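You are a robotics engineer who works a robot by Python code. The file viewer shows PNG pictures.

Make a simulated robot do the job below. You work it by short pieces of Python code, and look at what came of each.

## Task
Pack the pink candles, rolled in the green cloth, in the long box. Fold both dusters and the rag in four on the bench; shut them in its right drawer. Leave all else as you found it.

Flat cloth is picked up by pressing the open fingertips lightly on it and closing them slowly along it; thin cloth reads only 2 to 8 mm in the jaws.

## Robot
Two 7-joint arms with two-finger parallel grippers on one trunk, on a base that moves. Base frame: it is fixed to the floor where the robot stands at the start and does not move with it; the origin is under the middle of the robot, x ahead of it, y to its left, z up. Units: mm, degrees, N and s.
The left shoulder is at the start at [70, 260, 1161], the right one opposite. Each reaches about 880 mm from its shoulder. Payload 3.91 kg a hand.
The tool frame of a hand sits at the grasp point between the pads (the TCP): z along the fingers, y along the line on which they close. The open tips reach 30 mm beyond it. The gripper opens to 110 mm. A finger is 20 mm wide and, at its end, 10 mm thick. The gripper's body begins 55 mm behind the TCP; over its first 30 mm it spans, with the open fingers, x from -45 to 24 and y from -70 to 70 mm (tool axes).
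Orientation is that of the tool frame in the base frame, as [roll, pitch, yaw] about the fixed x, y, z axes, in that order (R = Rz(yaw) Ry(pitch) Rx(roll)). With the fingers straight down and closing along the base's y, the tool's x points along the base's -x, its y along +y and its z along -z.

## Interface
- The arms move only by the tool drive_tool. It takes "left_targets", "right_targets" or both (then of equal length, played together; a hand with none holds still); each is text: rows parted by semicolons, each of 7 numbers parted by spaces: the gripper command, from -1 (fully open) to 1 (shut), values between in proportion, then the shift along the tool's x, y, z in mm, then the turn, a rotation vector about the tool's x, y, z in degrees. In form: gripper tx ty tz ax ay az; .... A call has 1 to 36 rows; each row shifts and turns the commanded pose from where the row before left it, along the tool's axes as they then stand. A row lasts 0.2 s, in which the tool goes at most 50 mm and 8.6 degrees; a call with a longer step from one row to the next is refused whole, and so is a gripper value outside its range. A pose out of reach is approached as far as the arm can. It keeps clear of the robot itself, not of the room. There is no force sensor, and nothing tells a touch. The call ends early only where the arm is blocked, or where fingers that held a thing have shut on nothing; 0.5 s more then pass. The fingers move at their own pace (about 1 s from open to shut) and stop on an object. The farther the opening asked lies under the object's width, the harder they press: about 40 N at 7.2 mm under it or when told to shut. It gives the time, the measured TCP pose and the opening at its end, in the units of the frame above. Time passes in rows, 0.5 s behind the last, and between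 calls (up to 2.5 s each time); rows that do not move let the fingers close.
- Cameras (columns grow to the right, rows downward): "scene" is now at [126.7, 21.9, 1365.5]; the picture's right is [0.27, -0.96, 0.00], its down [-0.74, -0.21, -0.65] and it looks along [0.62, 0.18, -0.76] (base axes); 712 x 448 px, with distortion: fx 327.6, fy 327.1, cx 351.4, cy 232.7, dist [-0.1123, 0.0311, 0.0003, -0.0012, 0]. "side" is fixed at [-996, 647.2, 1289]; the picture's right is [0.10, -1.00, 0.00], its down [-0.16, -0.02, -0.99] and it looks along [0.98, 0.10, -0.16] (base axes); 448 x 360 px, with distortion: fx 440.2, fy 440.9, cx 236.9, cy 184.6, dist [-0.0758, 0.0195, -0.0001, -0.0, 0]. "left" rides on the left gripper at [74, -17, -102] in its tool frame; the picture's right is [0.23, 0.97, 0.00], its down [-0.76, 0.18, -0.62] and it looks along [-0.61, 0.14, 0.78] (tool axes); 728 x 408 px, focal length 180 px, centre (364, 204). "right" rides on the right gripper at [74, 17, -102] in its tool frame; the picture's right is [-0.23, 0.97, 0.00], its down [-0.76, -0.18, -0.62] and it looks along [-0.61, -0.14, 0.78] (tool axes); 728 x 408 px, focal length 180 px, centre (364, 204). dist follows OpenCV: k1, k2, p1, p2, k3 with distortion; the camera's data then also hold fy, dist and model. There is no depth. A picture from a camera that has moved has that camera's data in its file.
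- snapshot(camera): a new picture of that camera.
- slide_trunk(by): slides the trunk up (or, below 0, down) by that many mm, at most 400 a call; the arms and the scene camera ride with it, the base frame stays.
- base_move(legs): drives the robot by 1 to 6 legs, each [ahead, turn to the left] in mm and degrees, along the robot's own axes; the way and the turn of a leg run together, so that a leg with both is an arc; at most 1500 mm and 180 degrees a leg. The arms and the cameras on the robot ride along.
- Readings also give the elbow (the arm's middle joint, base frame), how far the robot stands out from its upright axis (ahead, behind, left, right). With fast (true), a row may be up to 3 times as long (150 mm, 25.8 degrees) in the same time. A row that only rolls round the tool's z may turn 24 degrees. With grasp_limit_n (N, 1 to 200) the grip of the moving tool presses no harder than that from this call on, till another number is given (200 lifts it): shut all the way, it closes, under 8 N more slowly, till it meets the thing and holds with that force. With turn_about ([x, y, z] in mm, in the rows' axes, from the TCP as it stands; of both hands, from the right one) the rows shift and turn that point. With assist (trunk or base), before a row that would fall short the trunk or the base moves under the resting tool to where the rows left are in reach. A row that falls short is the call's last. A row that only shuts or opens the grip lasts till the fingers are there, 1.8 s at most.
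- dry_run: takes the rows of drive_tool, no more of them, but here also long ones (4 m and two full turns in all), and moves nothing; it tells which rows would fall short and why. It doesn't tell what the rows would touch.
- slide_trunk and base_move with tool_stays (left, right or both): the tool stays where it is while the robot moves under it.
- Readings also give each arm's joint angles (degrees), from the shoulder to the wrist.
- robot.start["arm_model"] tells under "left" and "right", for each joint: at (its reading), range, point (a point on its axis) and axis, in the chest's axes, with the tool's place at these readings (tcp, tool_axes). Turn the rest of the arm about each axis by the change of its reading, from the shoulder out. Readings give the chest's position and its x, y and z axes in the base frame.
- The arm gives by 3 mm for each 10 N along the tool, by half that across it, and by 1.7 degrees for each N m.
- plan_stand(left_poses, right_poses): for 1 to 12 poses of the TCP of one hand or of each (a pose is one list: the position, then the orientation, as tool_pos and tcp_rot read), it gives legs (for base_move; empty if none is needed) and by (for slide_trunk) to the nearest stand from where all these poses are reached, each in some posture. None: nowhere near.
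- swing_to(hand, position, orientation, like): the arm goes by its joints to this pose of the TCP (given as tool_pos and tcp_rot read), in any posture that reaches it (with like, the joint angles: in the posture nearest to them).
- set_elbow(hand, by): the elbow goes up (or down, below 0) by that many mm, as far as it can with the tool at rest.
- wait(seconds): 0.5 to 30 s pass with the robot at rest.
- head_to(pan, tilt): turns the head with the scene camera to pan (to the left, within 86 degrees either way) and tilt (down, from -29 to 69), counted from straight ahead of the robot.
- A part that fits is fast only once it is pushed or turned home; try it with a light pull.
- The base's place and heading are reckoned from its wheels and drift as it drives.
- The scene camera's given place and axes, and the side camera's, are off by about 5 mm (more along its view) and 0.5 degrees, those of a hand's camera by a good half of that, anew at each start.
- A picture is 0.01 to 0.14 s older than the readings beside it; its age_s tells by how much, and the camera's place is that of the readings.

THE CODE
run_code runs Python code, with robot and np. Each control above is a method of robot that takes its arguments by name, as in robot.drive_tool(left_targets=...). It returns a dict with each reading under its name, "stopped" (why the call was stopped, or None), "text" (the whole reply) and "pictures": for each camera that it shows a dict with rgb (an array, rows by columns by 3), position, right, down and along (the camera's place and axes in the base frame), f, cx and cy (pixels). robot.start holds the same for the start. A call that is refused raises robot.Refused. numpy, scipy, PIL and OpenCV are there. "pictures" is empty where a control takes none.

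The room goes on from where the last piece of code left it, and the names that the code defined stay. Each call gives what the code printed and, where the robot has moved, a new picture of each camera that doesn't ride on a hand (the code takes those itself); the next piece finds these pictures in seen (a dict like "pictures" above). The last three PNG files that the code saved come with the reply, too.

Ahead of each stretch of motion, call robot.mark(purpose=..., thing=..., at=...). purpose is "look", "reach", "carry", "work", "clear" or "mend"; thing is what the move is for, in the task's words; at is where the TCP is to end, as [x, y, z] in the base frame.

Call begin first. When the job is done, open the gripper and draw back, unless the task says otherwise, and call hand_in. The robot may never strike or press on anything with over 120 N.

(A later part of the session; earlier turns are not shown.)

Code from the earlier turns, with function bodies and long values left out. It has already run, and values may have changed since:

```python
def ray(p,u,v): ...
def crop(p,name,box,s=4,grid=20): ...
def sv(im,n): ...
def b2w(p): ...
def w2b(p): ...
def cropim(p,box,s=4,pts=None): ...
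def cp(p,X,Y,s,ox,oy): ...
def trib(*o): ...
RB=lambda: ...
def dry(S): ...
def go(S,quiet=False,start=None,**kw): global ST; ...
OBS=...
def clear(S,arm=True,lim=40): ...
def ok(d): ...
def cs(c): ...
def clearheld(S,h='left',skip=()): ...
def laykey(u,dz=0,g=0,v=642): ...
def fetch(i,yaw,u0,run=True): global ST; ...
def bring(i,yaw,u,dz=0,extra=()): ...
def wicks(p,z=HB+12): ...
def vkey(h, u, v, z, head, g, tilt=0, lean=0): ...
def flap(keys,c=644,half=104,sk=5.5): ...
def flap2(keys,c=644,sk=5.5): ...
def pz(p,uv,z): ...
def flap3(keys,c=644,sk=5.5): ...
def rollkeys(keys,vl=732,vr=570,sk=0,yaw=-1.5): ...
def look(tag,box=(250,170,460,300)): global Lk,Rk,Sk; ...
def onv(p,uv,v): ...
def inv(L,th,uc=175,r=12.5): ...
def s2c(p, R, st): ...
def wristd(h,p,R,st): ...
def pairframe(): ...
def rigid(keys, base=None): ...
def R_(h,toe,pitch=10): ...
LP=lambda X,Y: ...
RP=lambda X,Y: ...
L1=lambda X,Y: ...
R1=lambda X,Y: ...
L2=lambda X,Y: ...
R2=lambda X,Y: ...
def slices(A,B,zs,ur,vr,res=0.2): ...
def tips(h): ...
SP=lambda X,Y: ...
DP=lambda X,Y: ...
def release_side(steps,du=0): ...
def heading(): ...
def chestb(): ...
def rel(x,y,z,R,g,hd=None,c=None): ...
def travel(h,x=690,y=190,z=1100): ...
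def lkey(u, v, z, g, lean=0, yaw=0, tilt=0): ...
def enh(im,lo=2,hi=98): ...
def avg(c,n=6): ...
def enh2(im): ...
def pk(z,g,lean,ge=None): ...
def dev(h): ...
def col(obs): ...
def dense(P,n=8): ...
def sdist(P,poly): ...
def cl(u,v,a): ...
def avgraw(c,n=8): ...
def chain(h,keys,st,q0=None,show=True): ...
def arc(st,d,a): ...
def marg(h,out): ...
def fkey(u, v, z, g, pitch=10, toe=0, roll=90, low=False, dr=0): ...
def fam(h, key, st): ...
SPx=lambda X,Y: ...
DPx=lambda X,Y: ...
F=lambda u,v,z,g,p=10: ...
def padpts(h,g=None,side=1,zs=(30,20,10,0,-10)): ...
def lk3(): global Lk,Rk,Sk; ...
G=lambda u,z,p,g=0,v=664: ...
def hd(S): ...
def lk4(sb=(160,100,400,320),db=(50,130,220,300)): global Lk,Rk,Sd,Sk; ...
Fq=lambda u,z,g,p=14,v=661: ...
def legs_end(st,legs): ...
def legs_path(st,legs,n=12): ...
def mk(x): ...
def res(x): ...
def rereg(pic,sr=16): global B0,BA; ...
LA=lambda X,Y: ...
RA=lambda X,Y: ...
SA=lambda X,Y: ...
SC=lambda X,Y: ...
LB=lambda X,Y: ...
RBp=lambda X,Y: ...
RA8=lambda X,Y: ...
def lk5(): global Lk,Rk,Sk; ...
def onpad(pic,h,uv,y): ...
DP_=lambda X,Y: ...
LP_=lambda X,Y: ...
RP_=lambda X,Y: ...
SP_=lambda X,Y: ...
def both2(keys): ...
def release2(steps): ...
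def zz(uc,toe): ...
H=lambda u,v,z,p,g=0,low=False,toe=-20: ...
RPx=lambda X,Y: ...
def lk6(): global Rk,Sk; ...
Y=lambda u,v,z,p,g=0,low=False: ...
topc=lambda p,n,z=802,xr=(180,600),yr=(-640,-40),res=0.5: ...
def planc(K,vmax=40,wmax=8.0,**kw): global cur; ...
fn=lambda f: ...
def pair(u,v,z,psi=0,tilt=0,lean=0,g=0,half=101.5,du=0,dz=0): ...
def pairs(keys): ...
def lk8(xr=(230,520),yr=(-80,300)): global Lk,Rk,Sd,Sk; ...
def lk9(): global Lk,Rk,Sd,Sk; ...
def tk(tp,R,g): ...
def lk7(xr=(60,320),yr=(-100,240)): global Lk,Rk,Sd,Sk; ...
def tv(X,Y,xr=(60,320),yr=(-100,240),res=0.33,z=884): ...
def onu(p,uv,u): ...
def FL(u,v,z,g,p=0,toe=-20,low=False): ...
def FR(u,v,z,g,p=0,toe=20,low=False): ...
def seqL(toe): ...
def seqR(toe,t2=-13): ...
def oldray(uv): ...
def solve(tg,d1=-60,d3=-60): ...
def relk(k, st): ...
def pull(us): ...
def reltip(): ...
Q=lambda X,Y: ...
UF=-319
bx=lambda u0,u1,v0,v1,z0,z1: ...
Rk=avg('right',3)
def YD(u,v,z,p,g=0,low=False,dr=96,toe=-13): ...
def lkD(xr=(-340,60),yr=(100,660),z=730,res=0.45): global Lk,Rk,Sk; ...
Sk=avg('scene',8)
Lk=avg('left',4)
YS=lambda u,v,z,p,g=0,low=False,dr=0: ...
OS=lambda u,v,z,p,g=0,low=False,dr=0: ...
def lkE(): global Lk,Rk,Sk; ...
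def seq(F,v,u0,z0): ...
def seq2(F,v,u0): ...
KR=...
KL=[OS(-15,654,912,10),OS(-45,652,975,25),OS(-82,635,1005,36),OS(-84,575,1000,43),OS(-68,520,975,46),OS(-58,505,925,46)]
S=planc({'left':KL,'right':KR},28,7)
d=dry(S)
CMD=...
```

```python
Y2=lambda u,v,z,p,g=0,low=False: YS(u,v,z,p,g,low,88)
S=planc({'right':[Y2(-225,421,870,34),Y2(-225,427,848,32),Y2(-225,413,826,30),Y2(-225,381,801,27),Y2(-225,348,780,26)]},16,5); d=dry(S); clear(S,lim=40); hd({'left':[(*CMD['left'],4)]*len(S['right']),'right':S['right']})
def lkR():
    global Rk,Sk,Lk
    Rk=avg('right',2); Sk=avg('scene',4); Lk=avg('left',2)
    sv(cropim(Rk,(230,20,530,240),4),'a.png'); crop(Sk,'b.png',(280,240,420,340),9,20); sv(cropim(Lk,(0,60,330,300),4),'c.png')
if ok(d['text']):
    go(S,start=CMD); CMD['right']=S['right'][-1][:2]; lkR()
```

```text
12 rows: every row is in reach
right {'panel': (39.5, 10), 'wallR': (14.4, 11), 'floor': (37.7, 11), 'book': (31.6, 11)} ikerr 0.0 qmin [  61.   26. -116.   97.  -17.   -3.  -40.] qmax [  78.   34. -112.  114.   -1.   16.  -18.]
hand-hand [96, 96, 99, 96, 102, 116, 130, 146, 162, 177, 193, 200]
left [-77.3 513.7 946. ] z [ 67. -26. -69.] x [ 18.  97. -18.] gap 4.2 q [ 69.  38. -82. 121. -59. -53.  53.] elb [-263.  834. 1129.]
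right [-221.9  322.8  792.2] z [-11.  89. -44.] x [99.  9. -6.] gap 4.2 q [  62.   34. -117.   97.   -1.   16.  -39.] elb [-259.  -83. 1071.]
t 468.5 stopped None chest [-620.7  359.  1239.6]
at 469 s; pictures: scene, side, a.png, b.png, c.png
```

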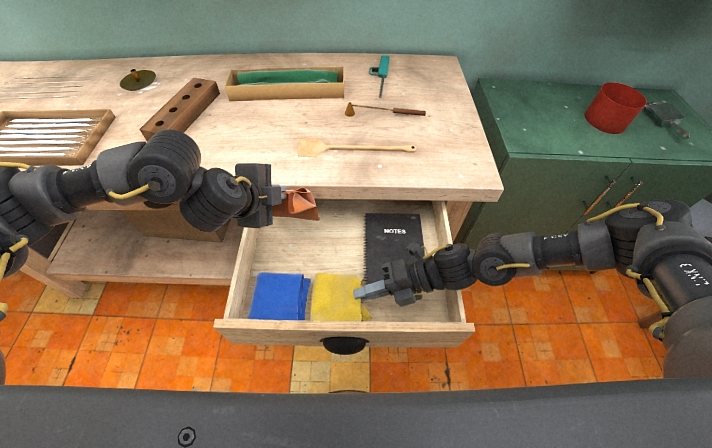

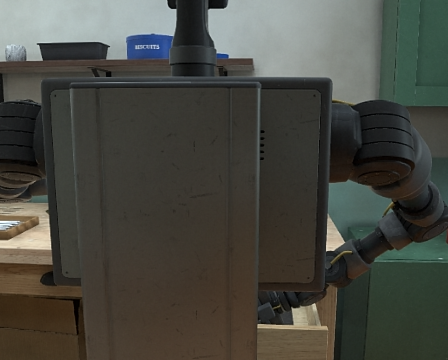

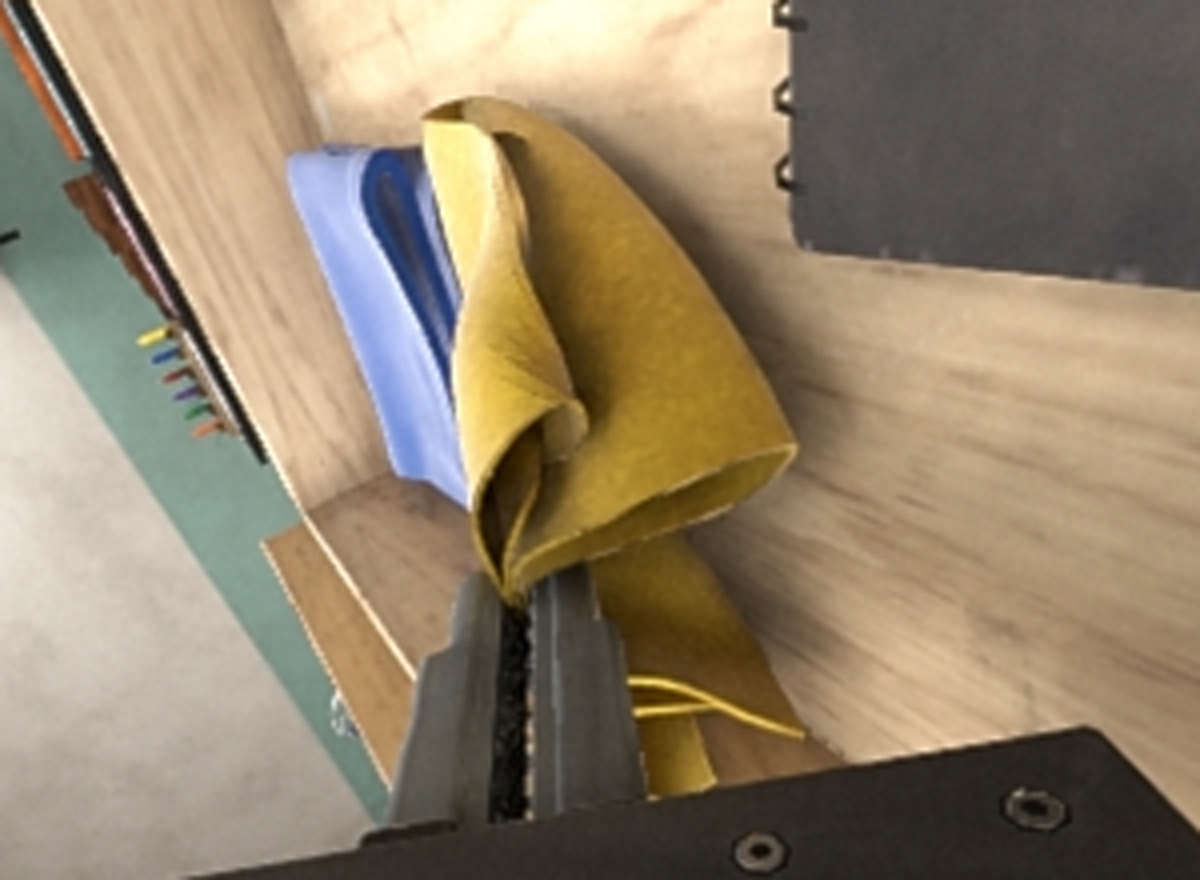

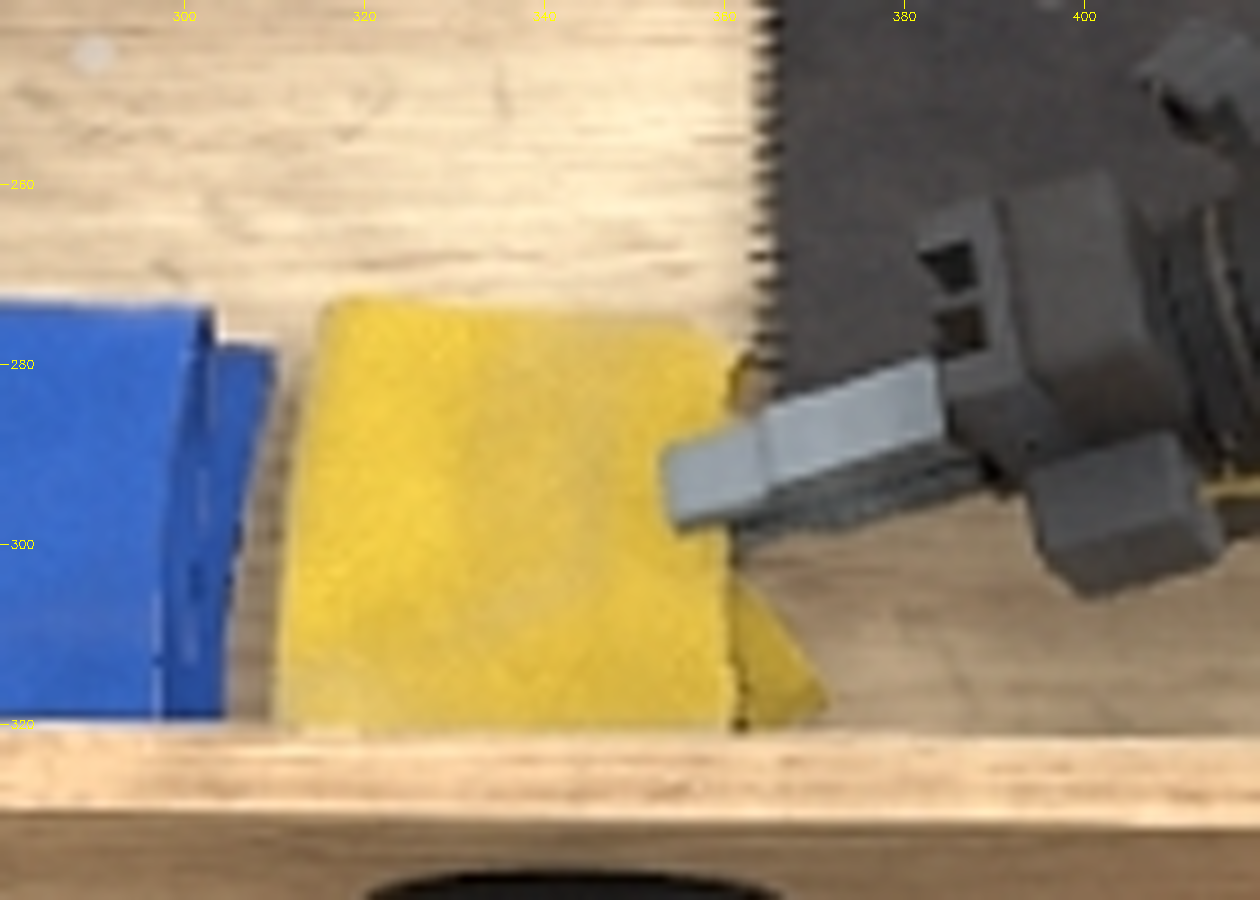

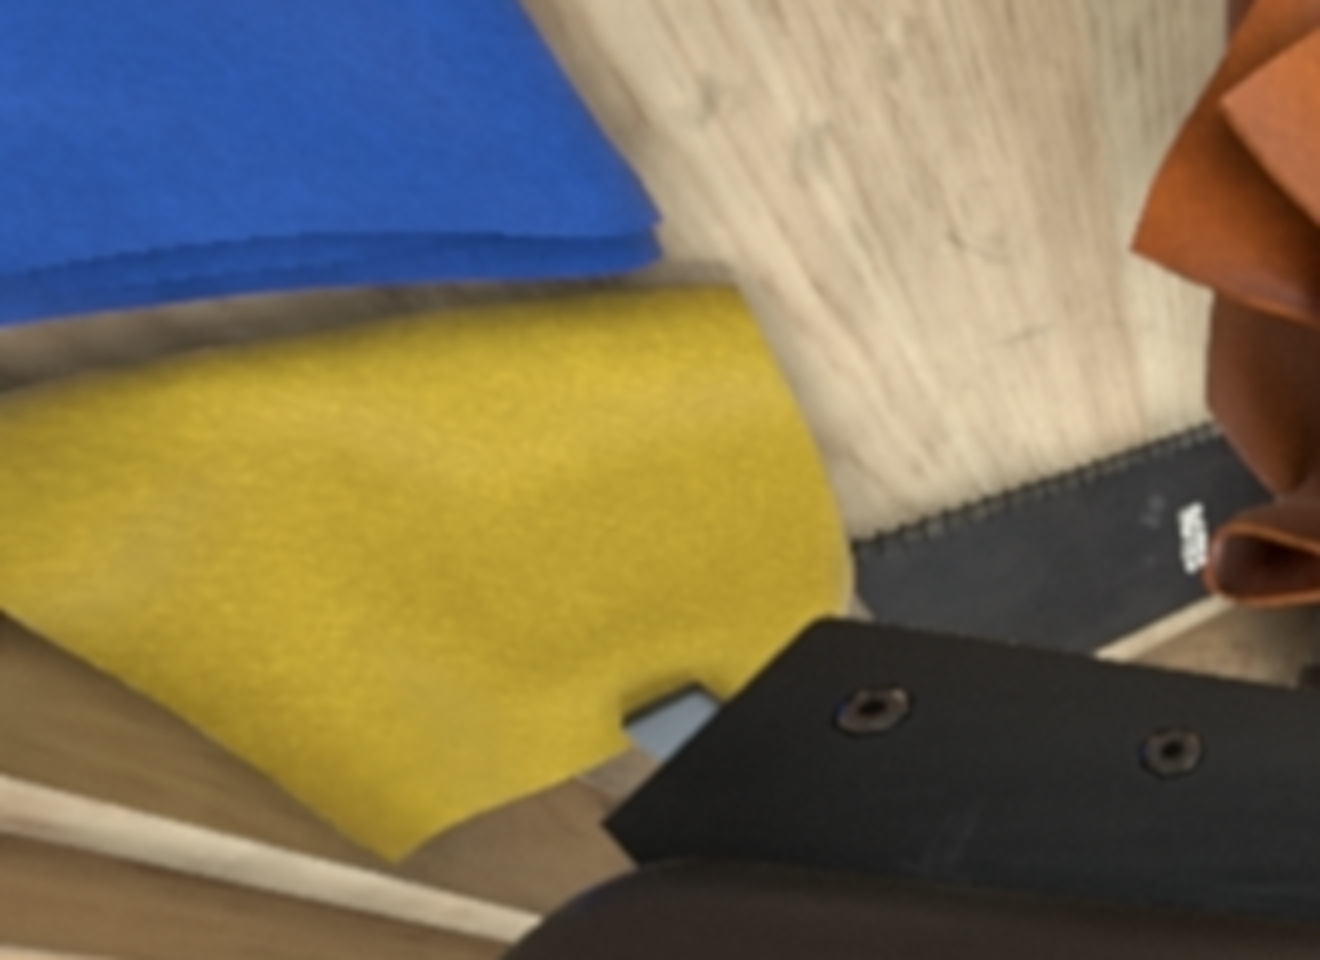

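```python
print('cam',w2b(Rk['position']),'tips',tips('right'))
for n,p in {'far tip':(797,450),'loop mid':(640,545),'top loop':(585,420),'near tip':(805,738),'fold far':(470,97),'edge mid':(660,205)}.items():
    o,w=ray(Rk,*cp(Rk,*p,4,230,20)); o=w2b(o); w=RB().T@w
    print(n,[(o+w*(z-o[2])/w[2]).round().tolist() for z in (723,730,740,755,770)])
print(trib((Rk,*cp(Rk,805,738,4,230,20)),(Sk,*cp(Sk,826,705,9,280,240))))
```

```text
cam [-141.8  229.4  816.6] tips [-225.1  349.6  779.1]
far tip [[-212.0, 334.0, 723.0], [-206.0, 326.0, 730.0], [-199.0, 315.0, 740.0], [-188.0, 298.0, 755.0], [-177.0, 282.0, 770.0]]
loop mid [[-261.0, 402.0, 723.0], [-252.0, 389.0, 730.0], [-239.0, 370.0, 740.0], [-220.0, 343.0, 755.0], [-201.0, 315.0, 770.0]]
top loop [[-226.0, 421.0, 723.0], [-220.0, 407.0, 730.0], [-211.0, 387.0, 740.0], [-198.0, 356.0, 755.0], [-184.0, 325.0, 770.0]]
near tip [[-290.0, 331.0, 723.0], [-279.0, 323.0, 730.0], [-263.0, 312.0, 740.0], [-240.0, 296.0, 755.0], [-216.0, 280.0, 770.0]]
fold far [[-152.0, 448.0, 723.0], [-151.0, 432.0, 730.0], [-150.0, 408.0, 740.0], [-148.0, 373.0, 755.0], [-147.0, 338.0, 770.0]]
edge mid [[-173.0, 371.0, 723.0], [-170.0, 361.0, 730.0], [-167.0, 345.0, 740.0], [-162.0, 323.0, 755.0], [-157.0, 300.0, 770.0]]
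(array([-262.8,  312.8,  740.2]), [0.5, 0.5])
at 469 s; pictures: none, as the robot has not moved
```

```python
S={'right':[Y2(-214,347,781,26),Y2(-209,345,778,27),Y2(-213,343,771,28),Y2(-220,341,763,30),Y2(-227,339,754,33),Y2(-229,337,747,35),Y2(-229,336,742,36)]}
d=dry(S); clear(S,lim=40)
if ok(d['text']):
    go(S,start=CMD); CMD['right']=S['right'][-1][:2]; dev('right'); lkR()
```

```text
7 rows: every row is in reach
right {'panel': (35.5, 6), 'wallR': (10.9, 3), 'floor': (11.1, 6), 'book': (20.6, 3)} ikerr 0.0 qmin [  62.   32. -120.   95.   -6.    9.  -39.] qmax [  63.   34. -117.   97.   -1.   18.  -37.]
left [-77.4 513.6 946. ] z [ 67. -26. -69.] x [ 18.  97. -18.] gap 4.2 q [ 69.  38. -82. 121. -59. -53.  53.] elb [-263.  834. 1129.]
right [-225.7  313.4  758.7] z [-11.  81. -58.] x [99.  8. -8.] gap 4.2 q [  63.   32. -119.   96.   -6.    9.  -38.] elb [-250.  -71. 1072.]
t 470.6 stopped None chest [-620.7  358.9 1239.6]
right dpos [-0.   1.6 -0.8] drot(bench axes) [ 0.2 -0.1 -0.1] tip [-228.9  337.6  741.3] gap 4.2
at 471 s; pictures: scene, side, a.png, b.png, c.png
```

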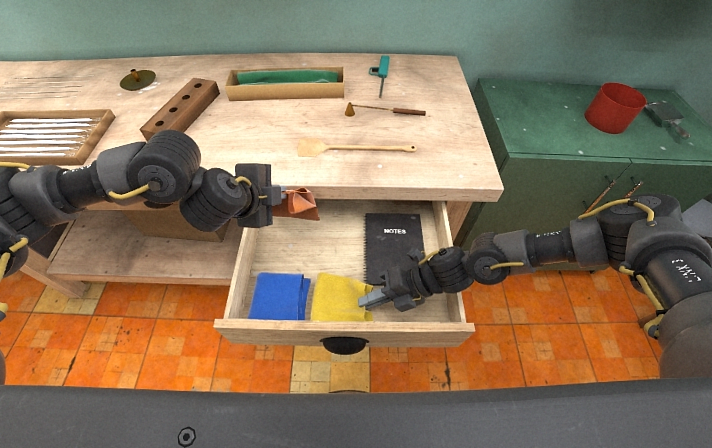

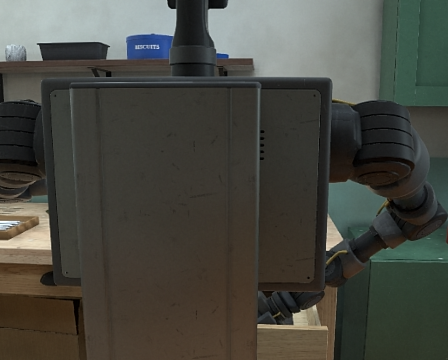

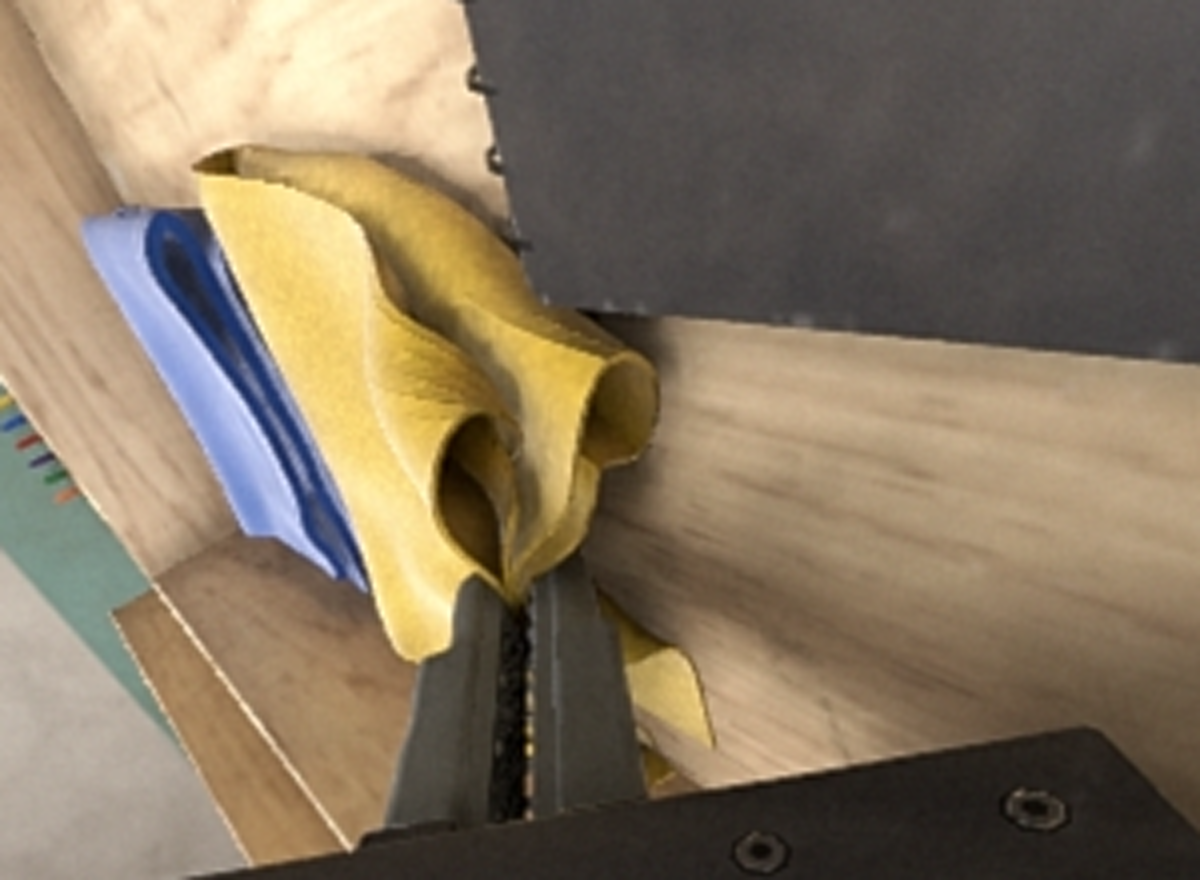

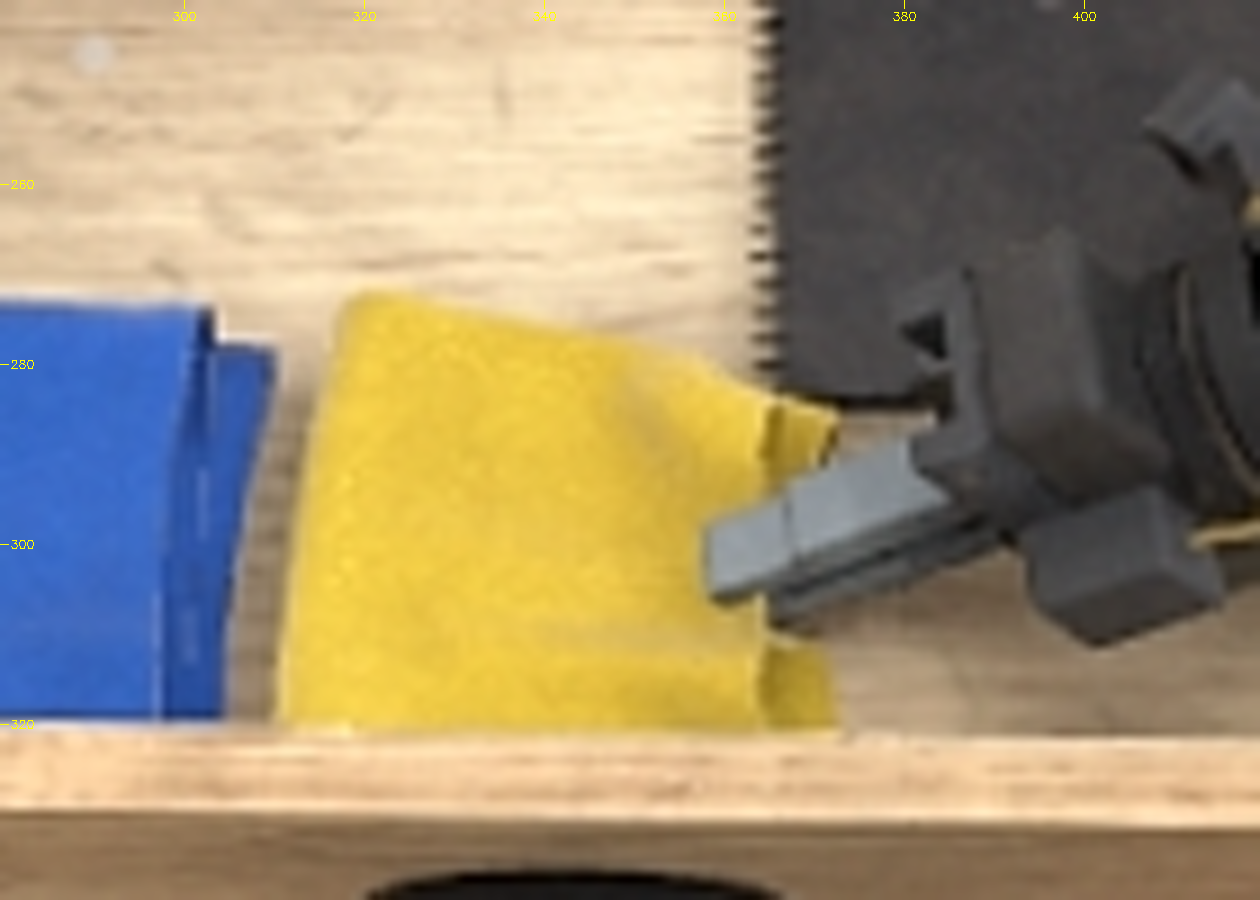

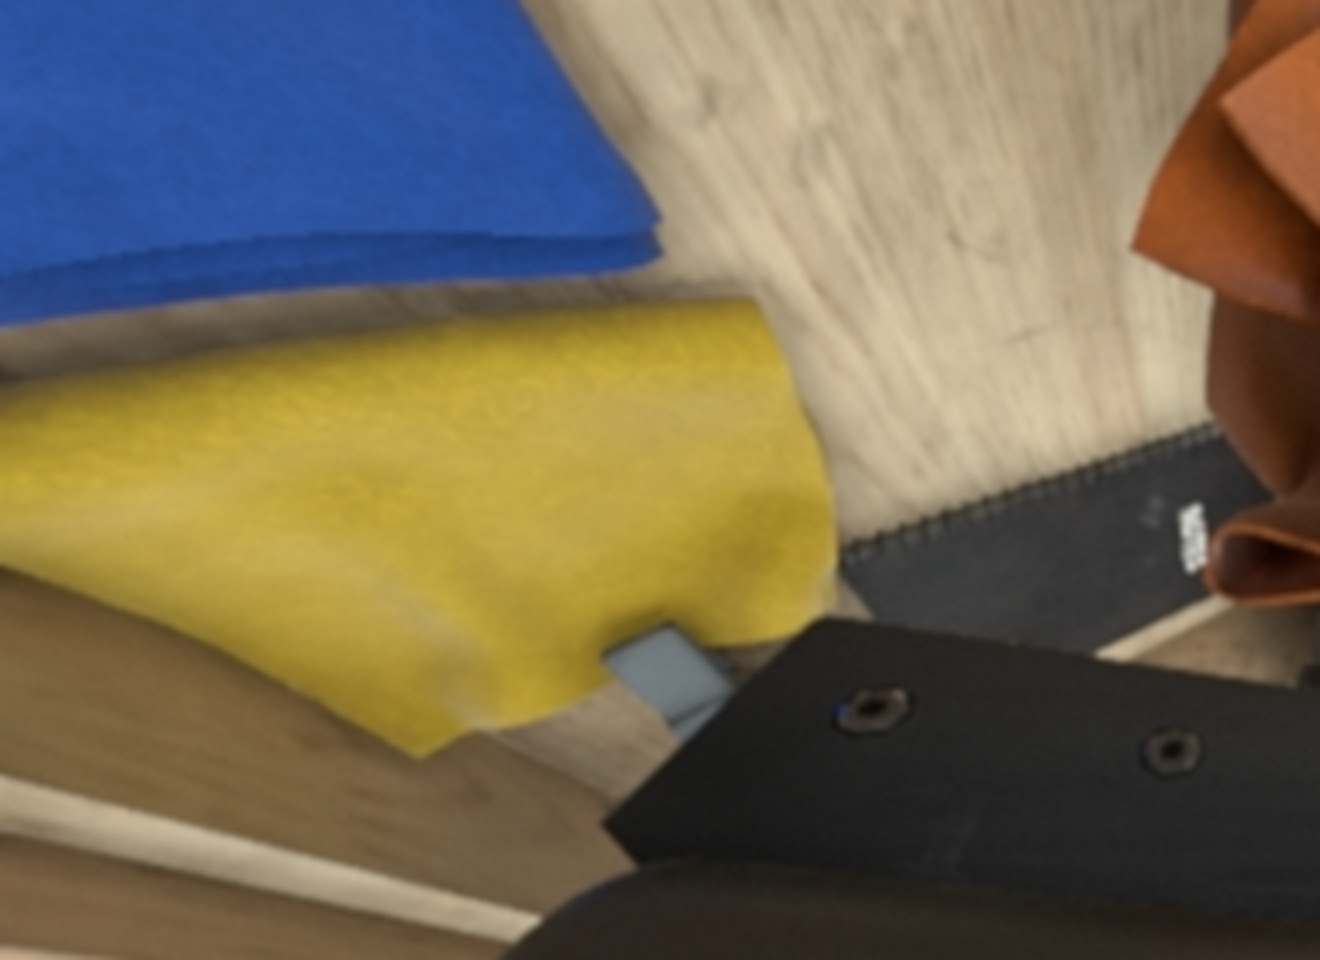

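```python
SR=[Y2(-227,336,739,37,14,True),Y2(-226,335,738,39,24,True),Y2(-226,332,737,43,28,True),Y2(-226,324,736,47,28,True),Y2(-226,314,736,51,28,True),Y2(-226,303,739,54,28,True),Y2(-226,292,756,55,30,True),Y2(-226,278,786,54,30,True),Y2(-228,258,822,51,30,True),Y2(-232,236,858,47,30,True),Y2(-236,222,876,44,30,True)]
S={'right':SR}; d=dry(S); clear(S,lim=40)
if ok(d['text']):
    robot.mark(purpose='clear',thing='yellow duster (folded)',at=b2w(SR[-1][0]).tolist())
    go(S,start=CMD); CMD['right']=S['right'][-1][:2]; lkR(); sv(cropim(Rk,(230,0,600,240),4),'a.png')
```

```text
11 rows: every row is in reach
right {'panel': (37.6, 0), 'wallR': (18.9, 0), 'floor': (6.2, 3), 'book': (21.7, 0)} ikerr 0.0 qmin [  64.   28. -121.   97.  -25.   -4.  -37.] qmax [  86.   51. -119.  122.   -8.    8.  -23.]
left [-77.3 513.7 945.9] z [ 67. -26. -69.] x [ 18.  97. -18.] gap 4.2 q [ 69.  38. -82. 121. -58. -53.  53.] elb [-263.  834. 1129.]
right [-232.9  211.8  906.1] z [-12.  72. -69.] x [ 99.   7. -10.] gap 31.0 q [  86.   51. -120.  122.  -23.    7.  -27.] elb [-281. -170. 1207.]
t 473.9 stopped None chest [-620.6  359.  1240.3]
at 474 s; pictures: scene, side, b.png, c.png, a.png
```

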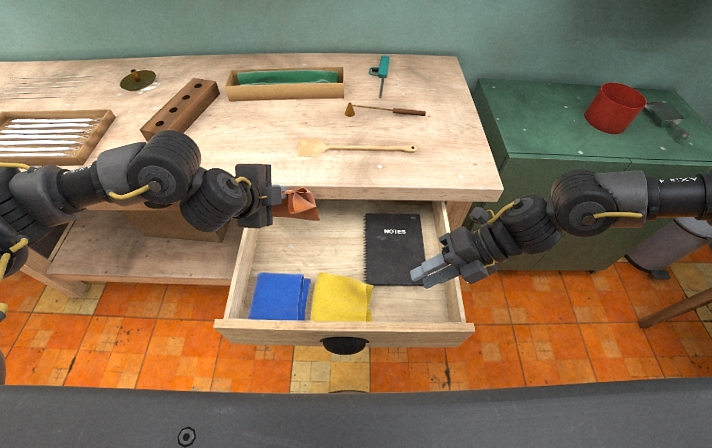

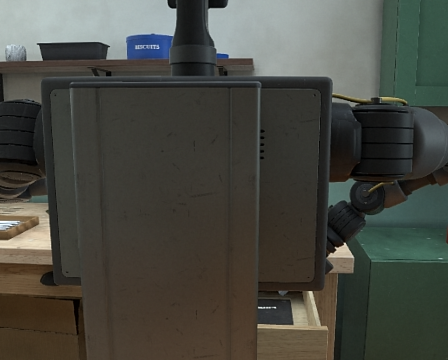

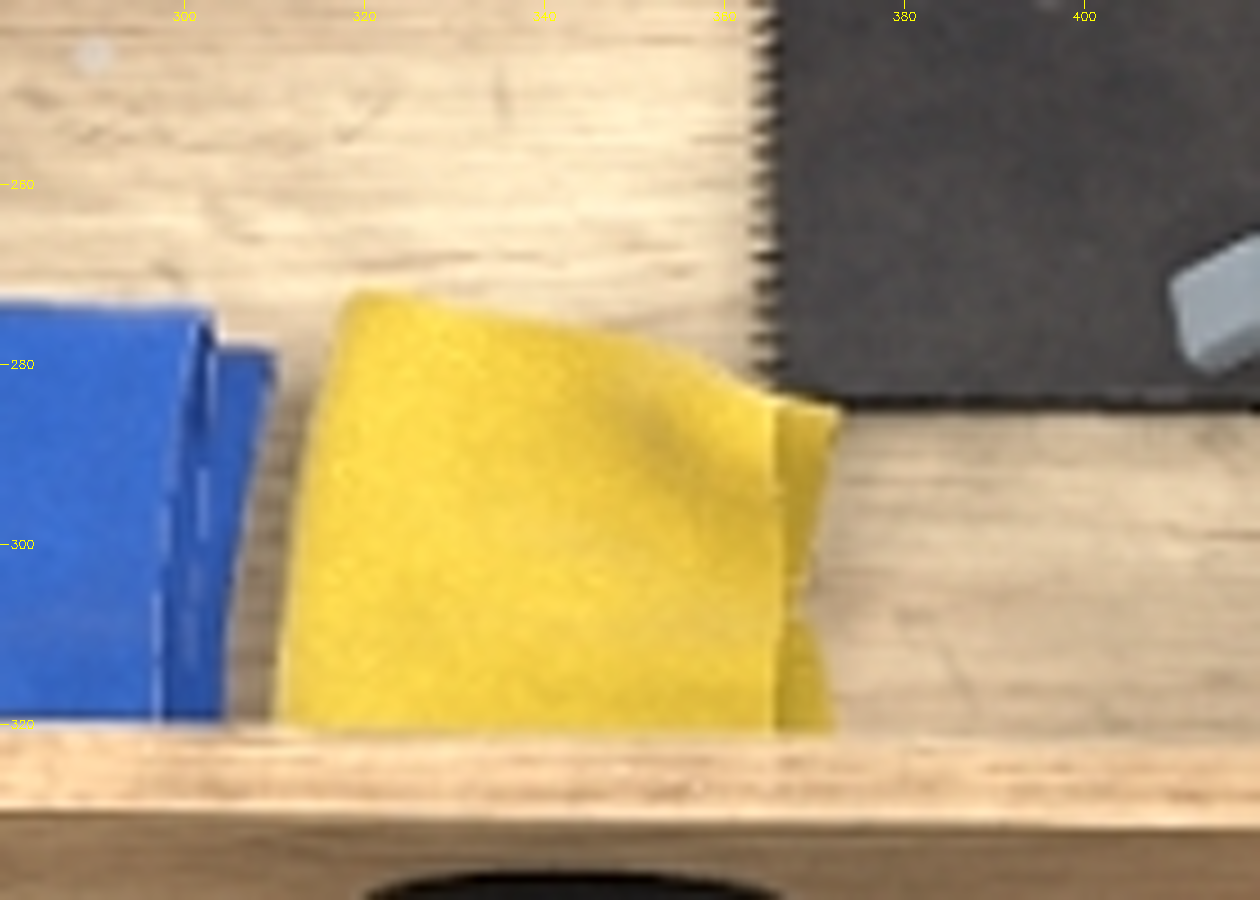

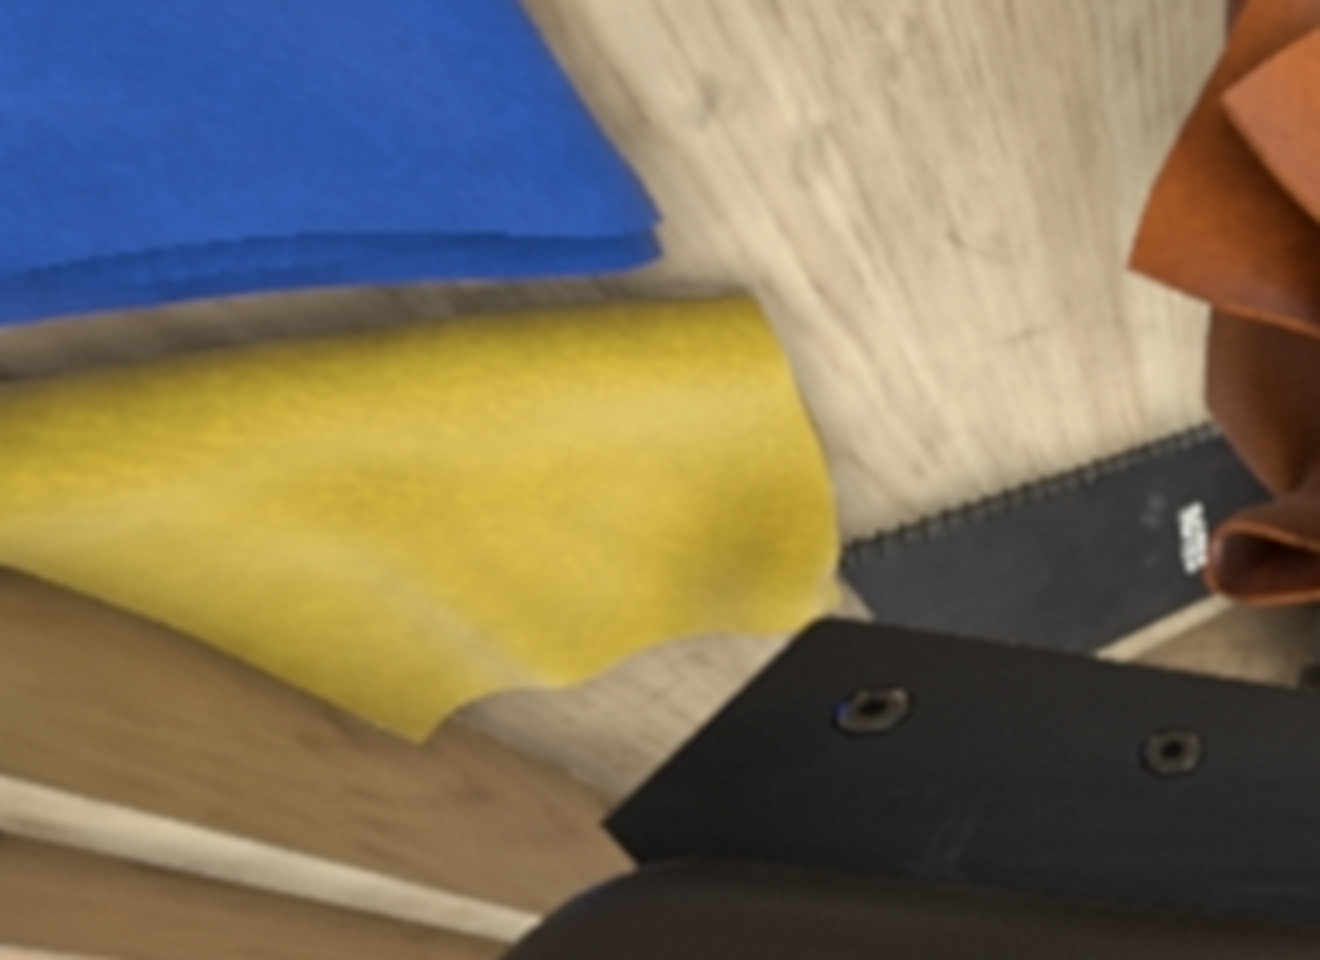

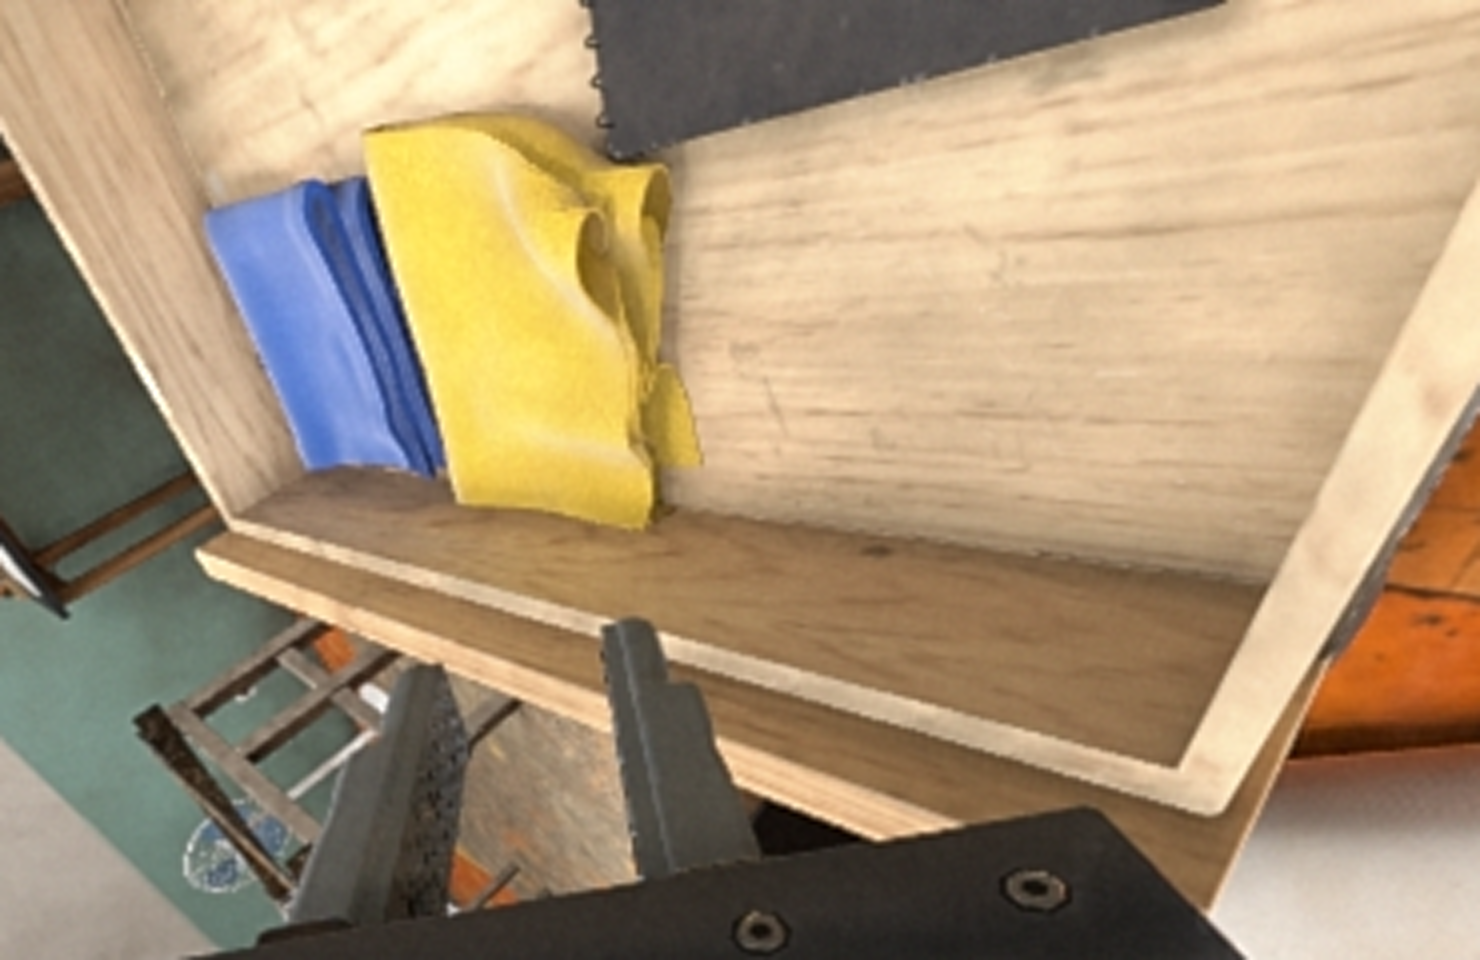

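```python
OBS['front']=bx(UF+18,UF+30,124,618,712,805); OBS['rag']=bx(-290,-160,460,585,722,757); OBS['yel']=bx(-290,-150,312,450,722,750)
S=planc({'left':[OS(-50,505,885,43),OS(-35,505,853,38),OS(-33,505,838,35),OS(-60,505,812,33),OS(-102,505,783,35)]},16,5); d=dry(S); clear(S,lim=40)
def lkL():
    global Rk,Sk,Lk
    Rk=avg('right',2); Sk=avg('scene',4); Lk=avg('left',3)
    sv(cropim(Lk,(200,0,520,250),4),'a.png'); crop(Sk,'b.png',(230,185,380,300),9,20); sv(cropim(Rk,(130,0,430,180),4),'c.png')
if ok(d['text']):
    robot.mark(purpose='carry',thing='orange duster (folded)',at=b2w([-150,512,768]).tolist())
    go(S,start=CMD); CMD['left']=S['left'][-1][:2]; lkL()
```

```text
13 rows: every row is in reach
left {'bench': (25.9, 5), 'panel': (7.0, 12), 'wallL': (11.8, 12), 'front': (32.8, 12), 'rag': (18.7, 12)} ikerr 0.0 qmin [  44.   38. -104.  109.  -55.  -57.  -27.] qmax [ 67.  40. -82. 120.  38. -53.  49.]
left [-124.7  513.   799.8] z [ 79. -26. -56.] x [ 21.  97. -15.] gap 4.2 q [  42.   38. -101.  111.   36.  -53.  -28.] elb [-354.  835. 1000.]
right [-232.9  211.6  906.2] z [-12.  72. -69.] x [ 99.   7. -10.] gap 31.0 q [  86.   51. -120.  122.  -24.    7.  -27.] elb [-281. -170. 1206.]
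t 477.4 stopped None chest [-620.8  358.8 1239.6]
at 478 s; pictures: scene, side, a.png, b.png, c.png
```

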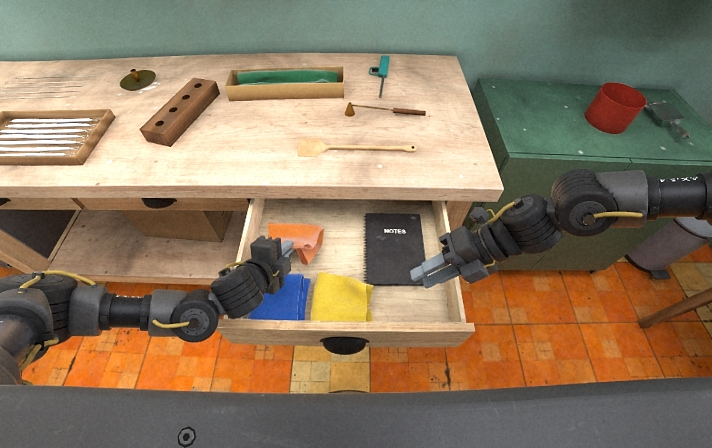

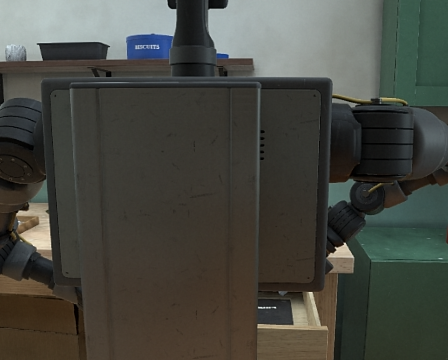

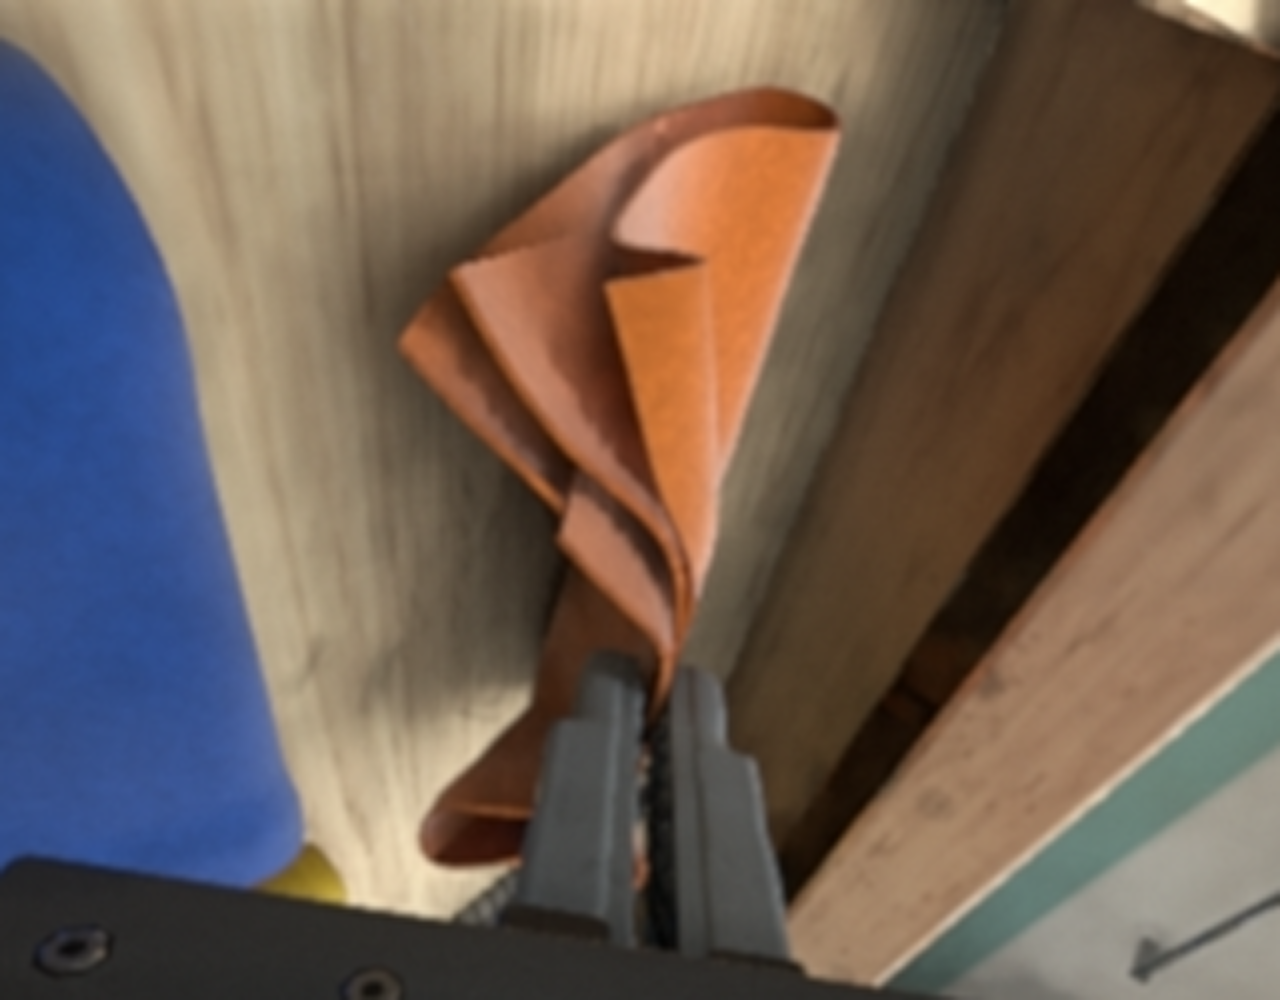

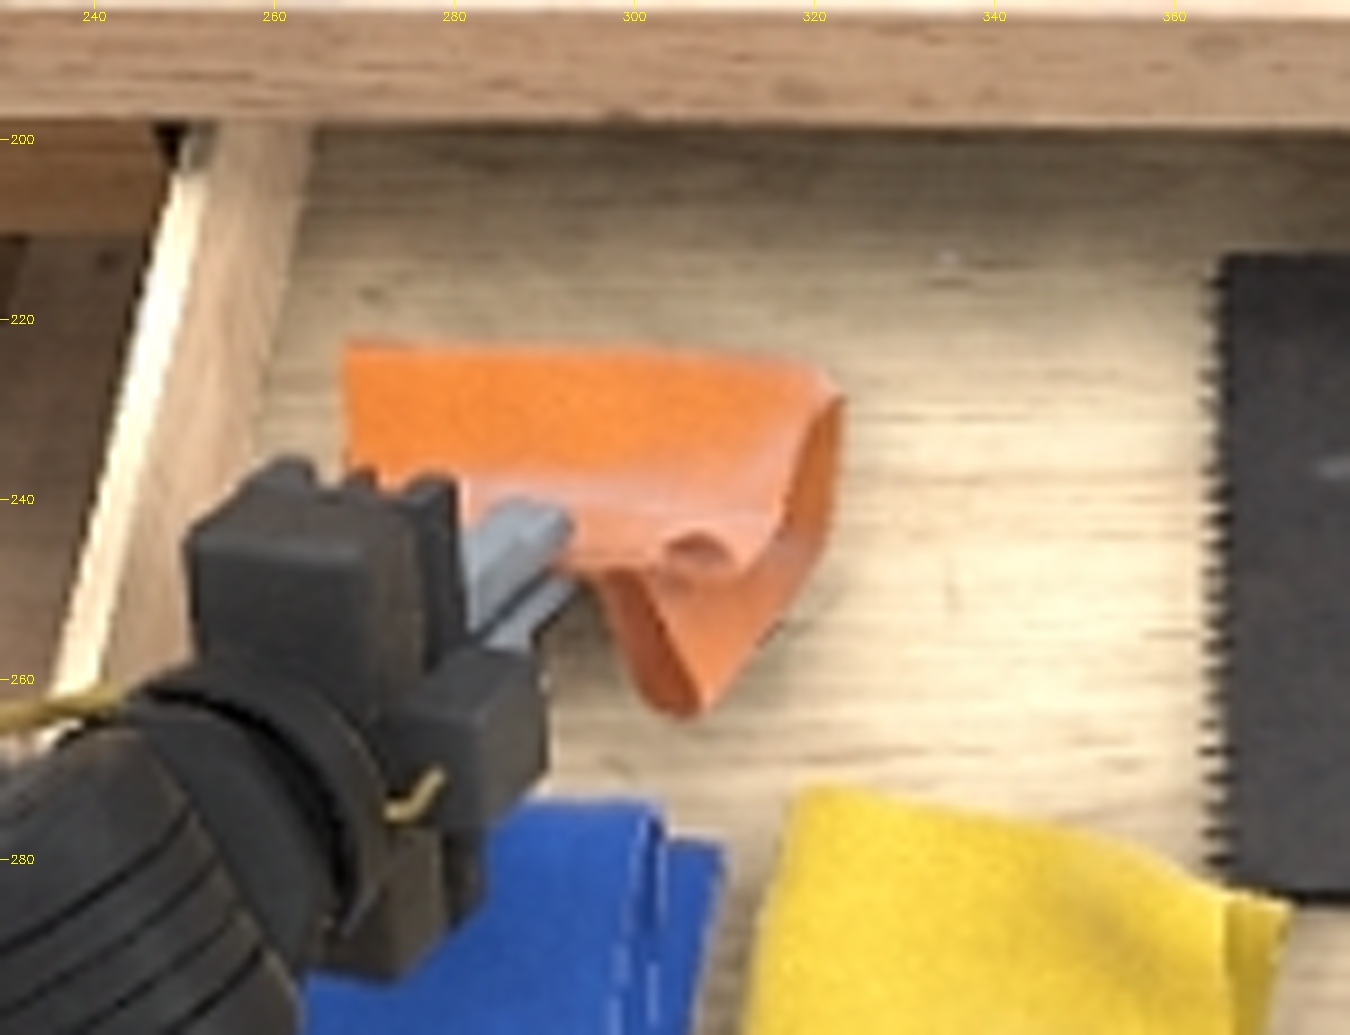

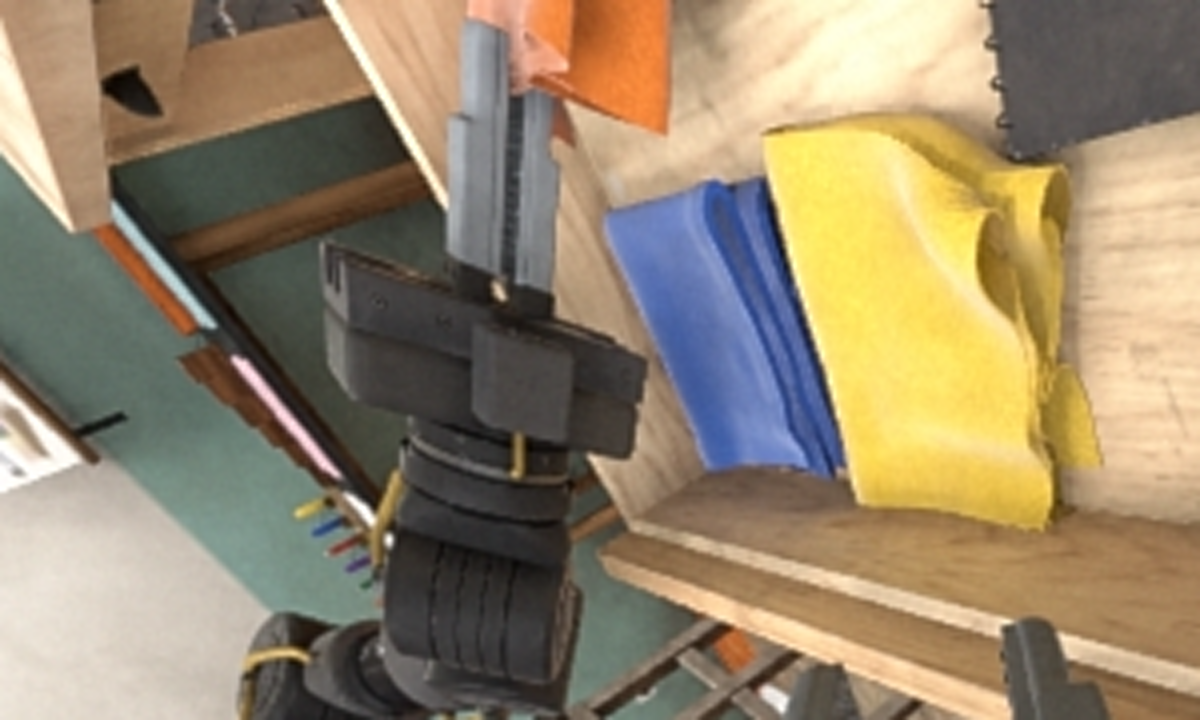

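```python
print('cam',w2b(Lk['position']),'tips',tips('left'))
print('right loop',trib((Lk,*cp(Lk,425,850,4,200,0)),(Sk,*cp(Sk,685,715,9,230,185)),(Rk,*cp(Rk,667,132,4,130,0))))
print('fold left top',trib((Lk,*cp(Lk,838,128,4,200,0)),(Sk,*cp(Sk,345,342,9,230,185))))
for n,p in {'L1':(400,345),'L2':(450,272),'L3':(560,542),'Ltop':(607,282)}.items():
    o,w=ray(Lk,*cp(Lk,*p,4,200,0)); o=w2b(o); w=RB().T@w
    print(n,[(o+w*(z-o[2])/w[2]).round().tolist() for z in (723,735,745,755,770)])
print(trib((Lk,*cp(Lk,400,345,4,200,0)),(Rk,*cp(Rk,572,146,4,130,0))))
print([pz(Sk,cp(Sk,*p,9,230,185),z).tolist() for p,z in (((600,348),740),((845,398),730))])
```

```text
cam [-196.7  606.8  831.3] tips [-101.   505.3  783.1]
right loop (array([-140.2,  465.6,  760. ]), [1.2, 1.2, 1.3])
fold left top (array([ -8.4, 580.3, 739.8]), [1.1, 1.1])
L1 [[-110.0, 547.0, 723.0], [-120.0, 554.0, 735.0], [-128.0, 559.0, 745.0], [-136.0, 565.0, 755.0], [-148.0, 573.0, 770.0]]
L2 [[-99.0, 557.0, 723.0], [-110.0, 562.0, 735.0], [-119.0, 567.0, 745.0], [-128.0, 571.0, 755.0], [-141.0, 578.0, 770.0]]
L3 [[-61.0, 491.0, 723.0], [-76.0, 503.0, 735.0], [-88.0, 514.0, 745.0], [-101.0, 525.0, 755.0], [-120.0, 541.0, 770.0]]
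Ltop [[-57.0, 551.0, 723.0], [-73.0, 557.0, 735.0], [-85.0, 562.0, 745.0], [-98.0, 567.0, 755.0], [-118.0, 575.0, 770.0]]
(array([-130.9,  562.3,  750.7]), [1.1, 1.1])
[[-9.0, 506.0, 740.0], [-19.0, 434.0, 730.0]]
at 478 s; pictures: none, as the robot has not moved
```

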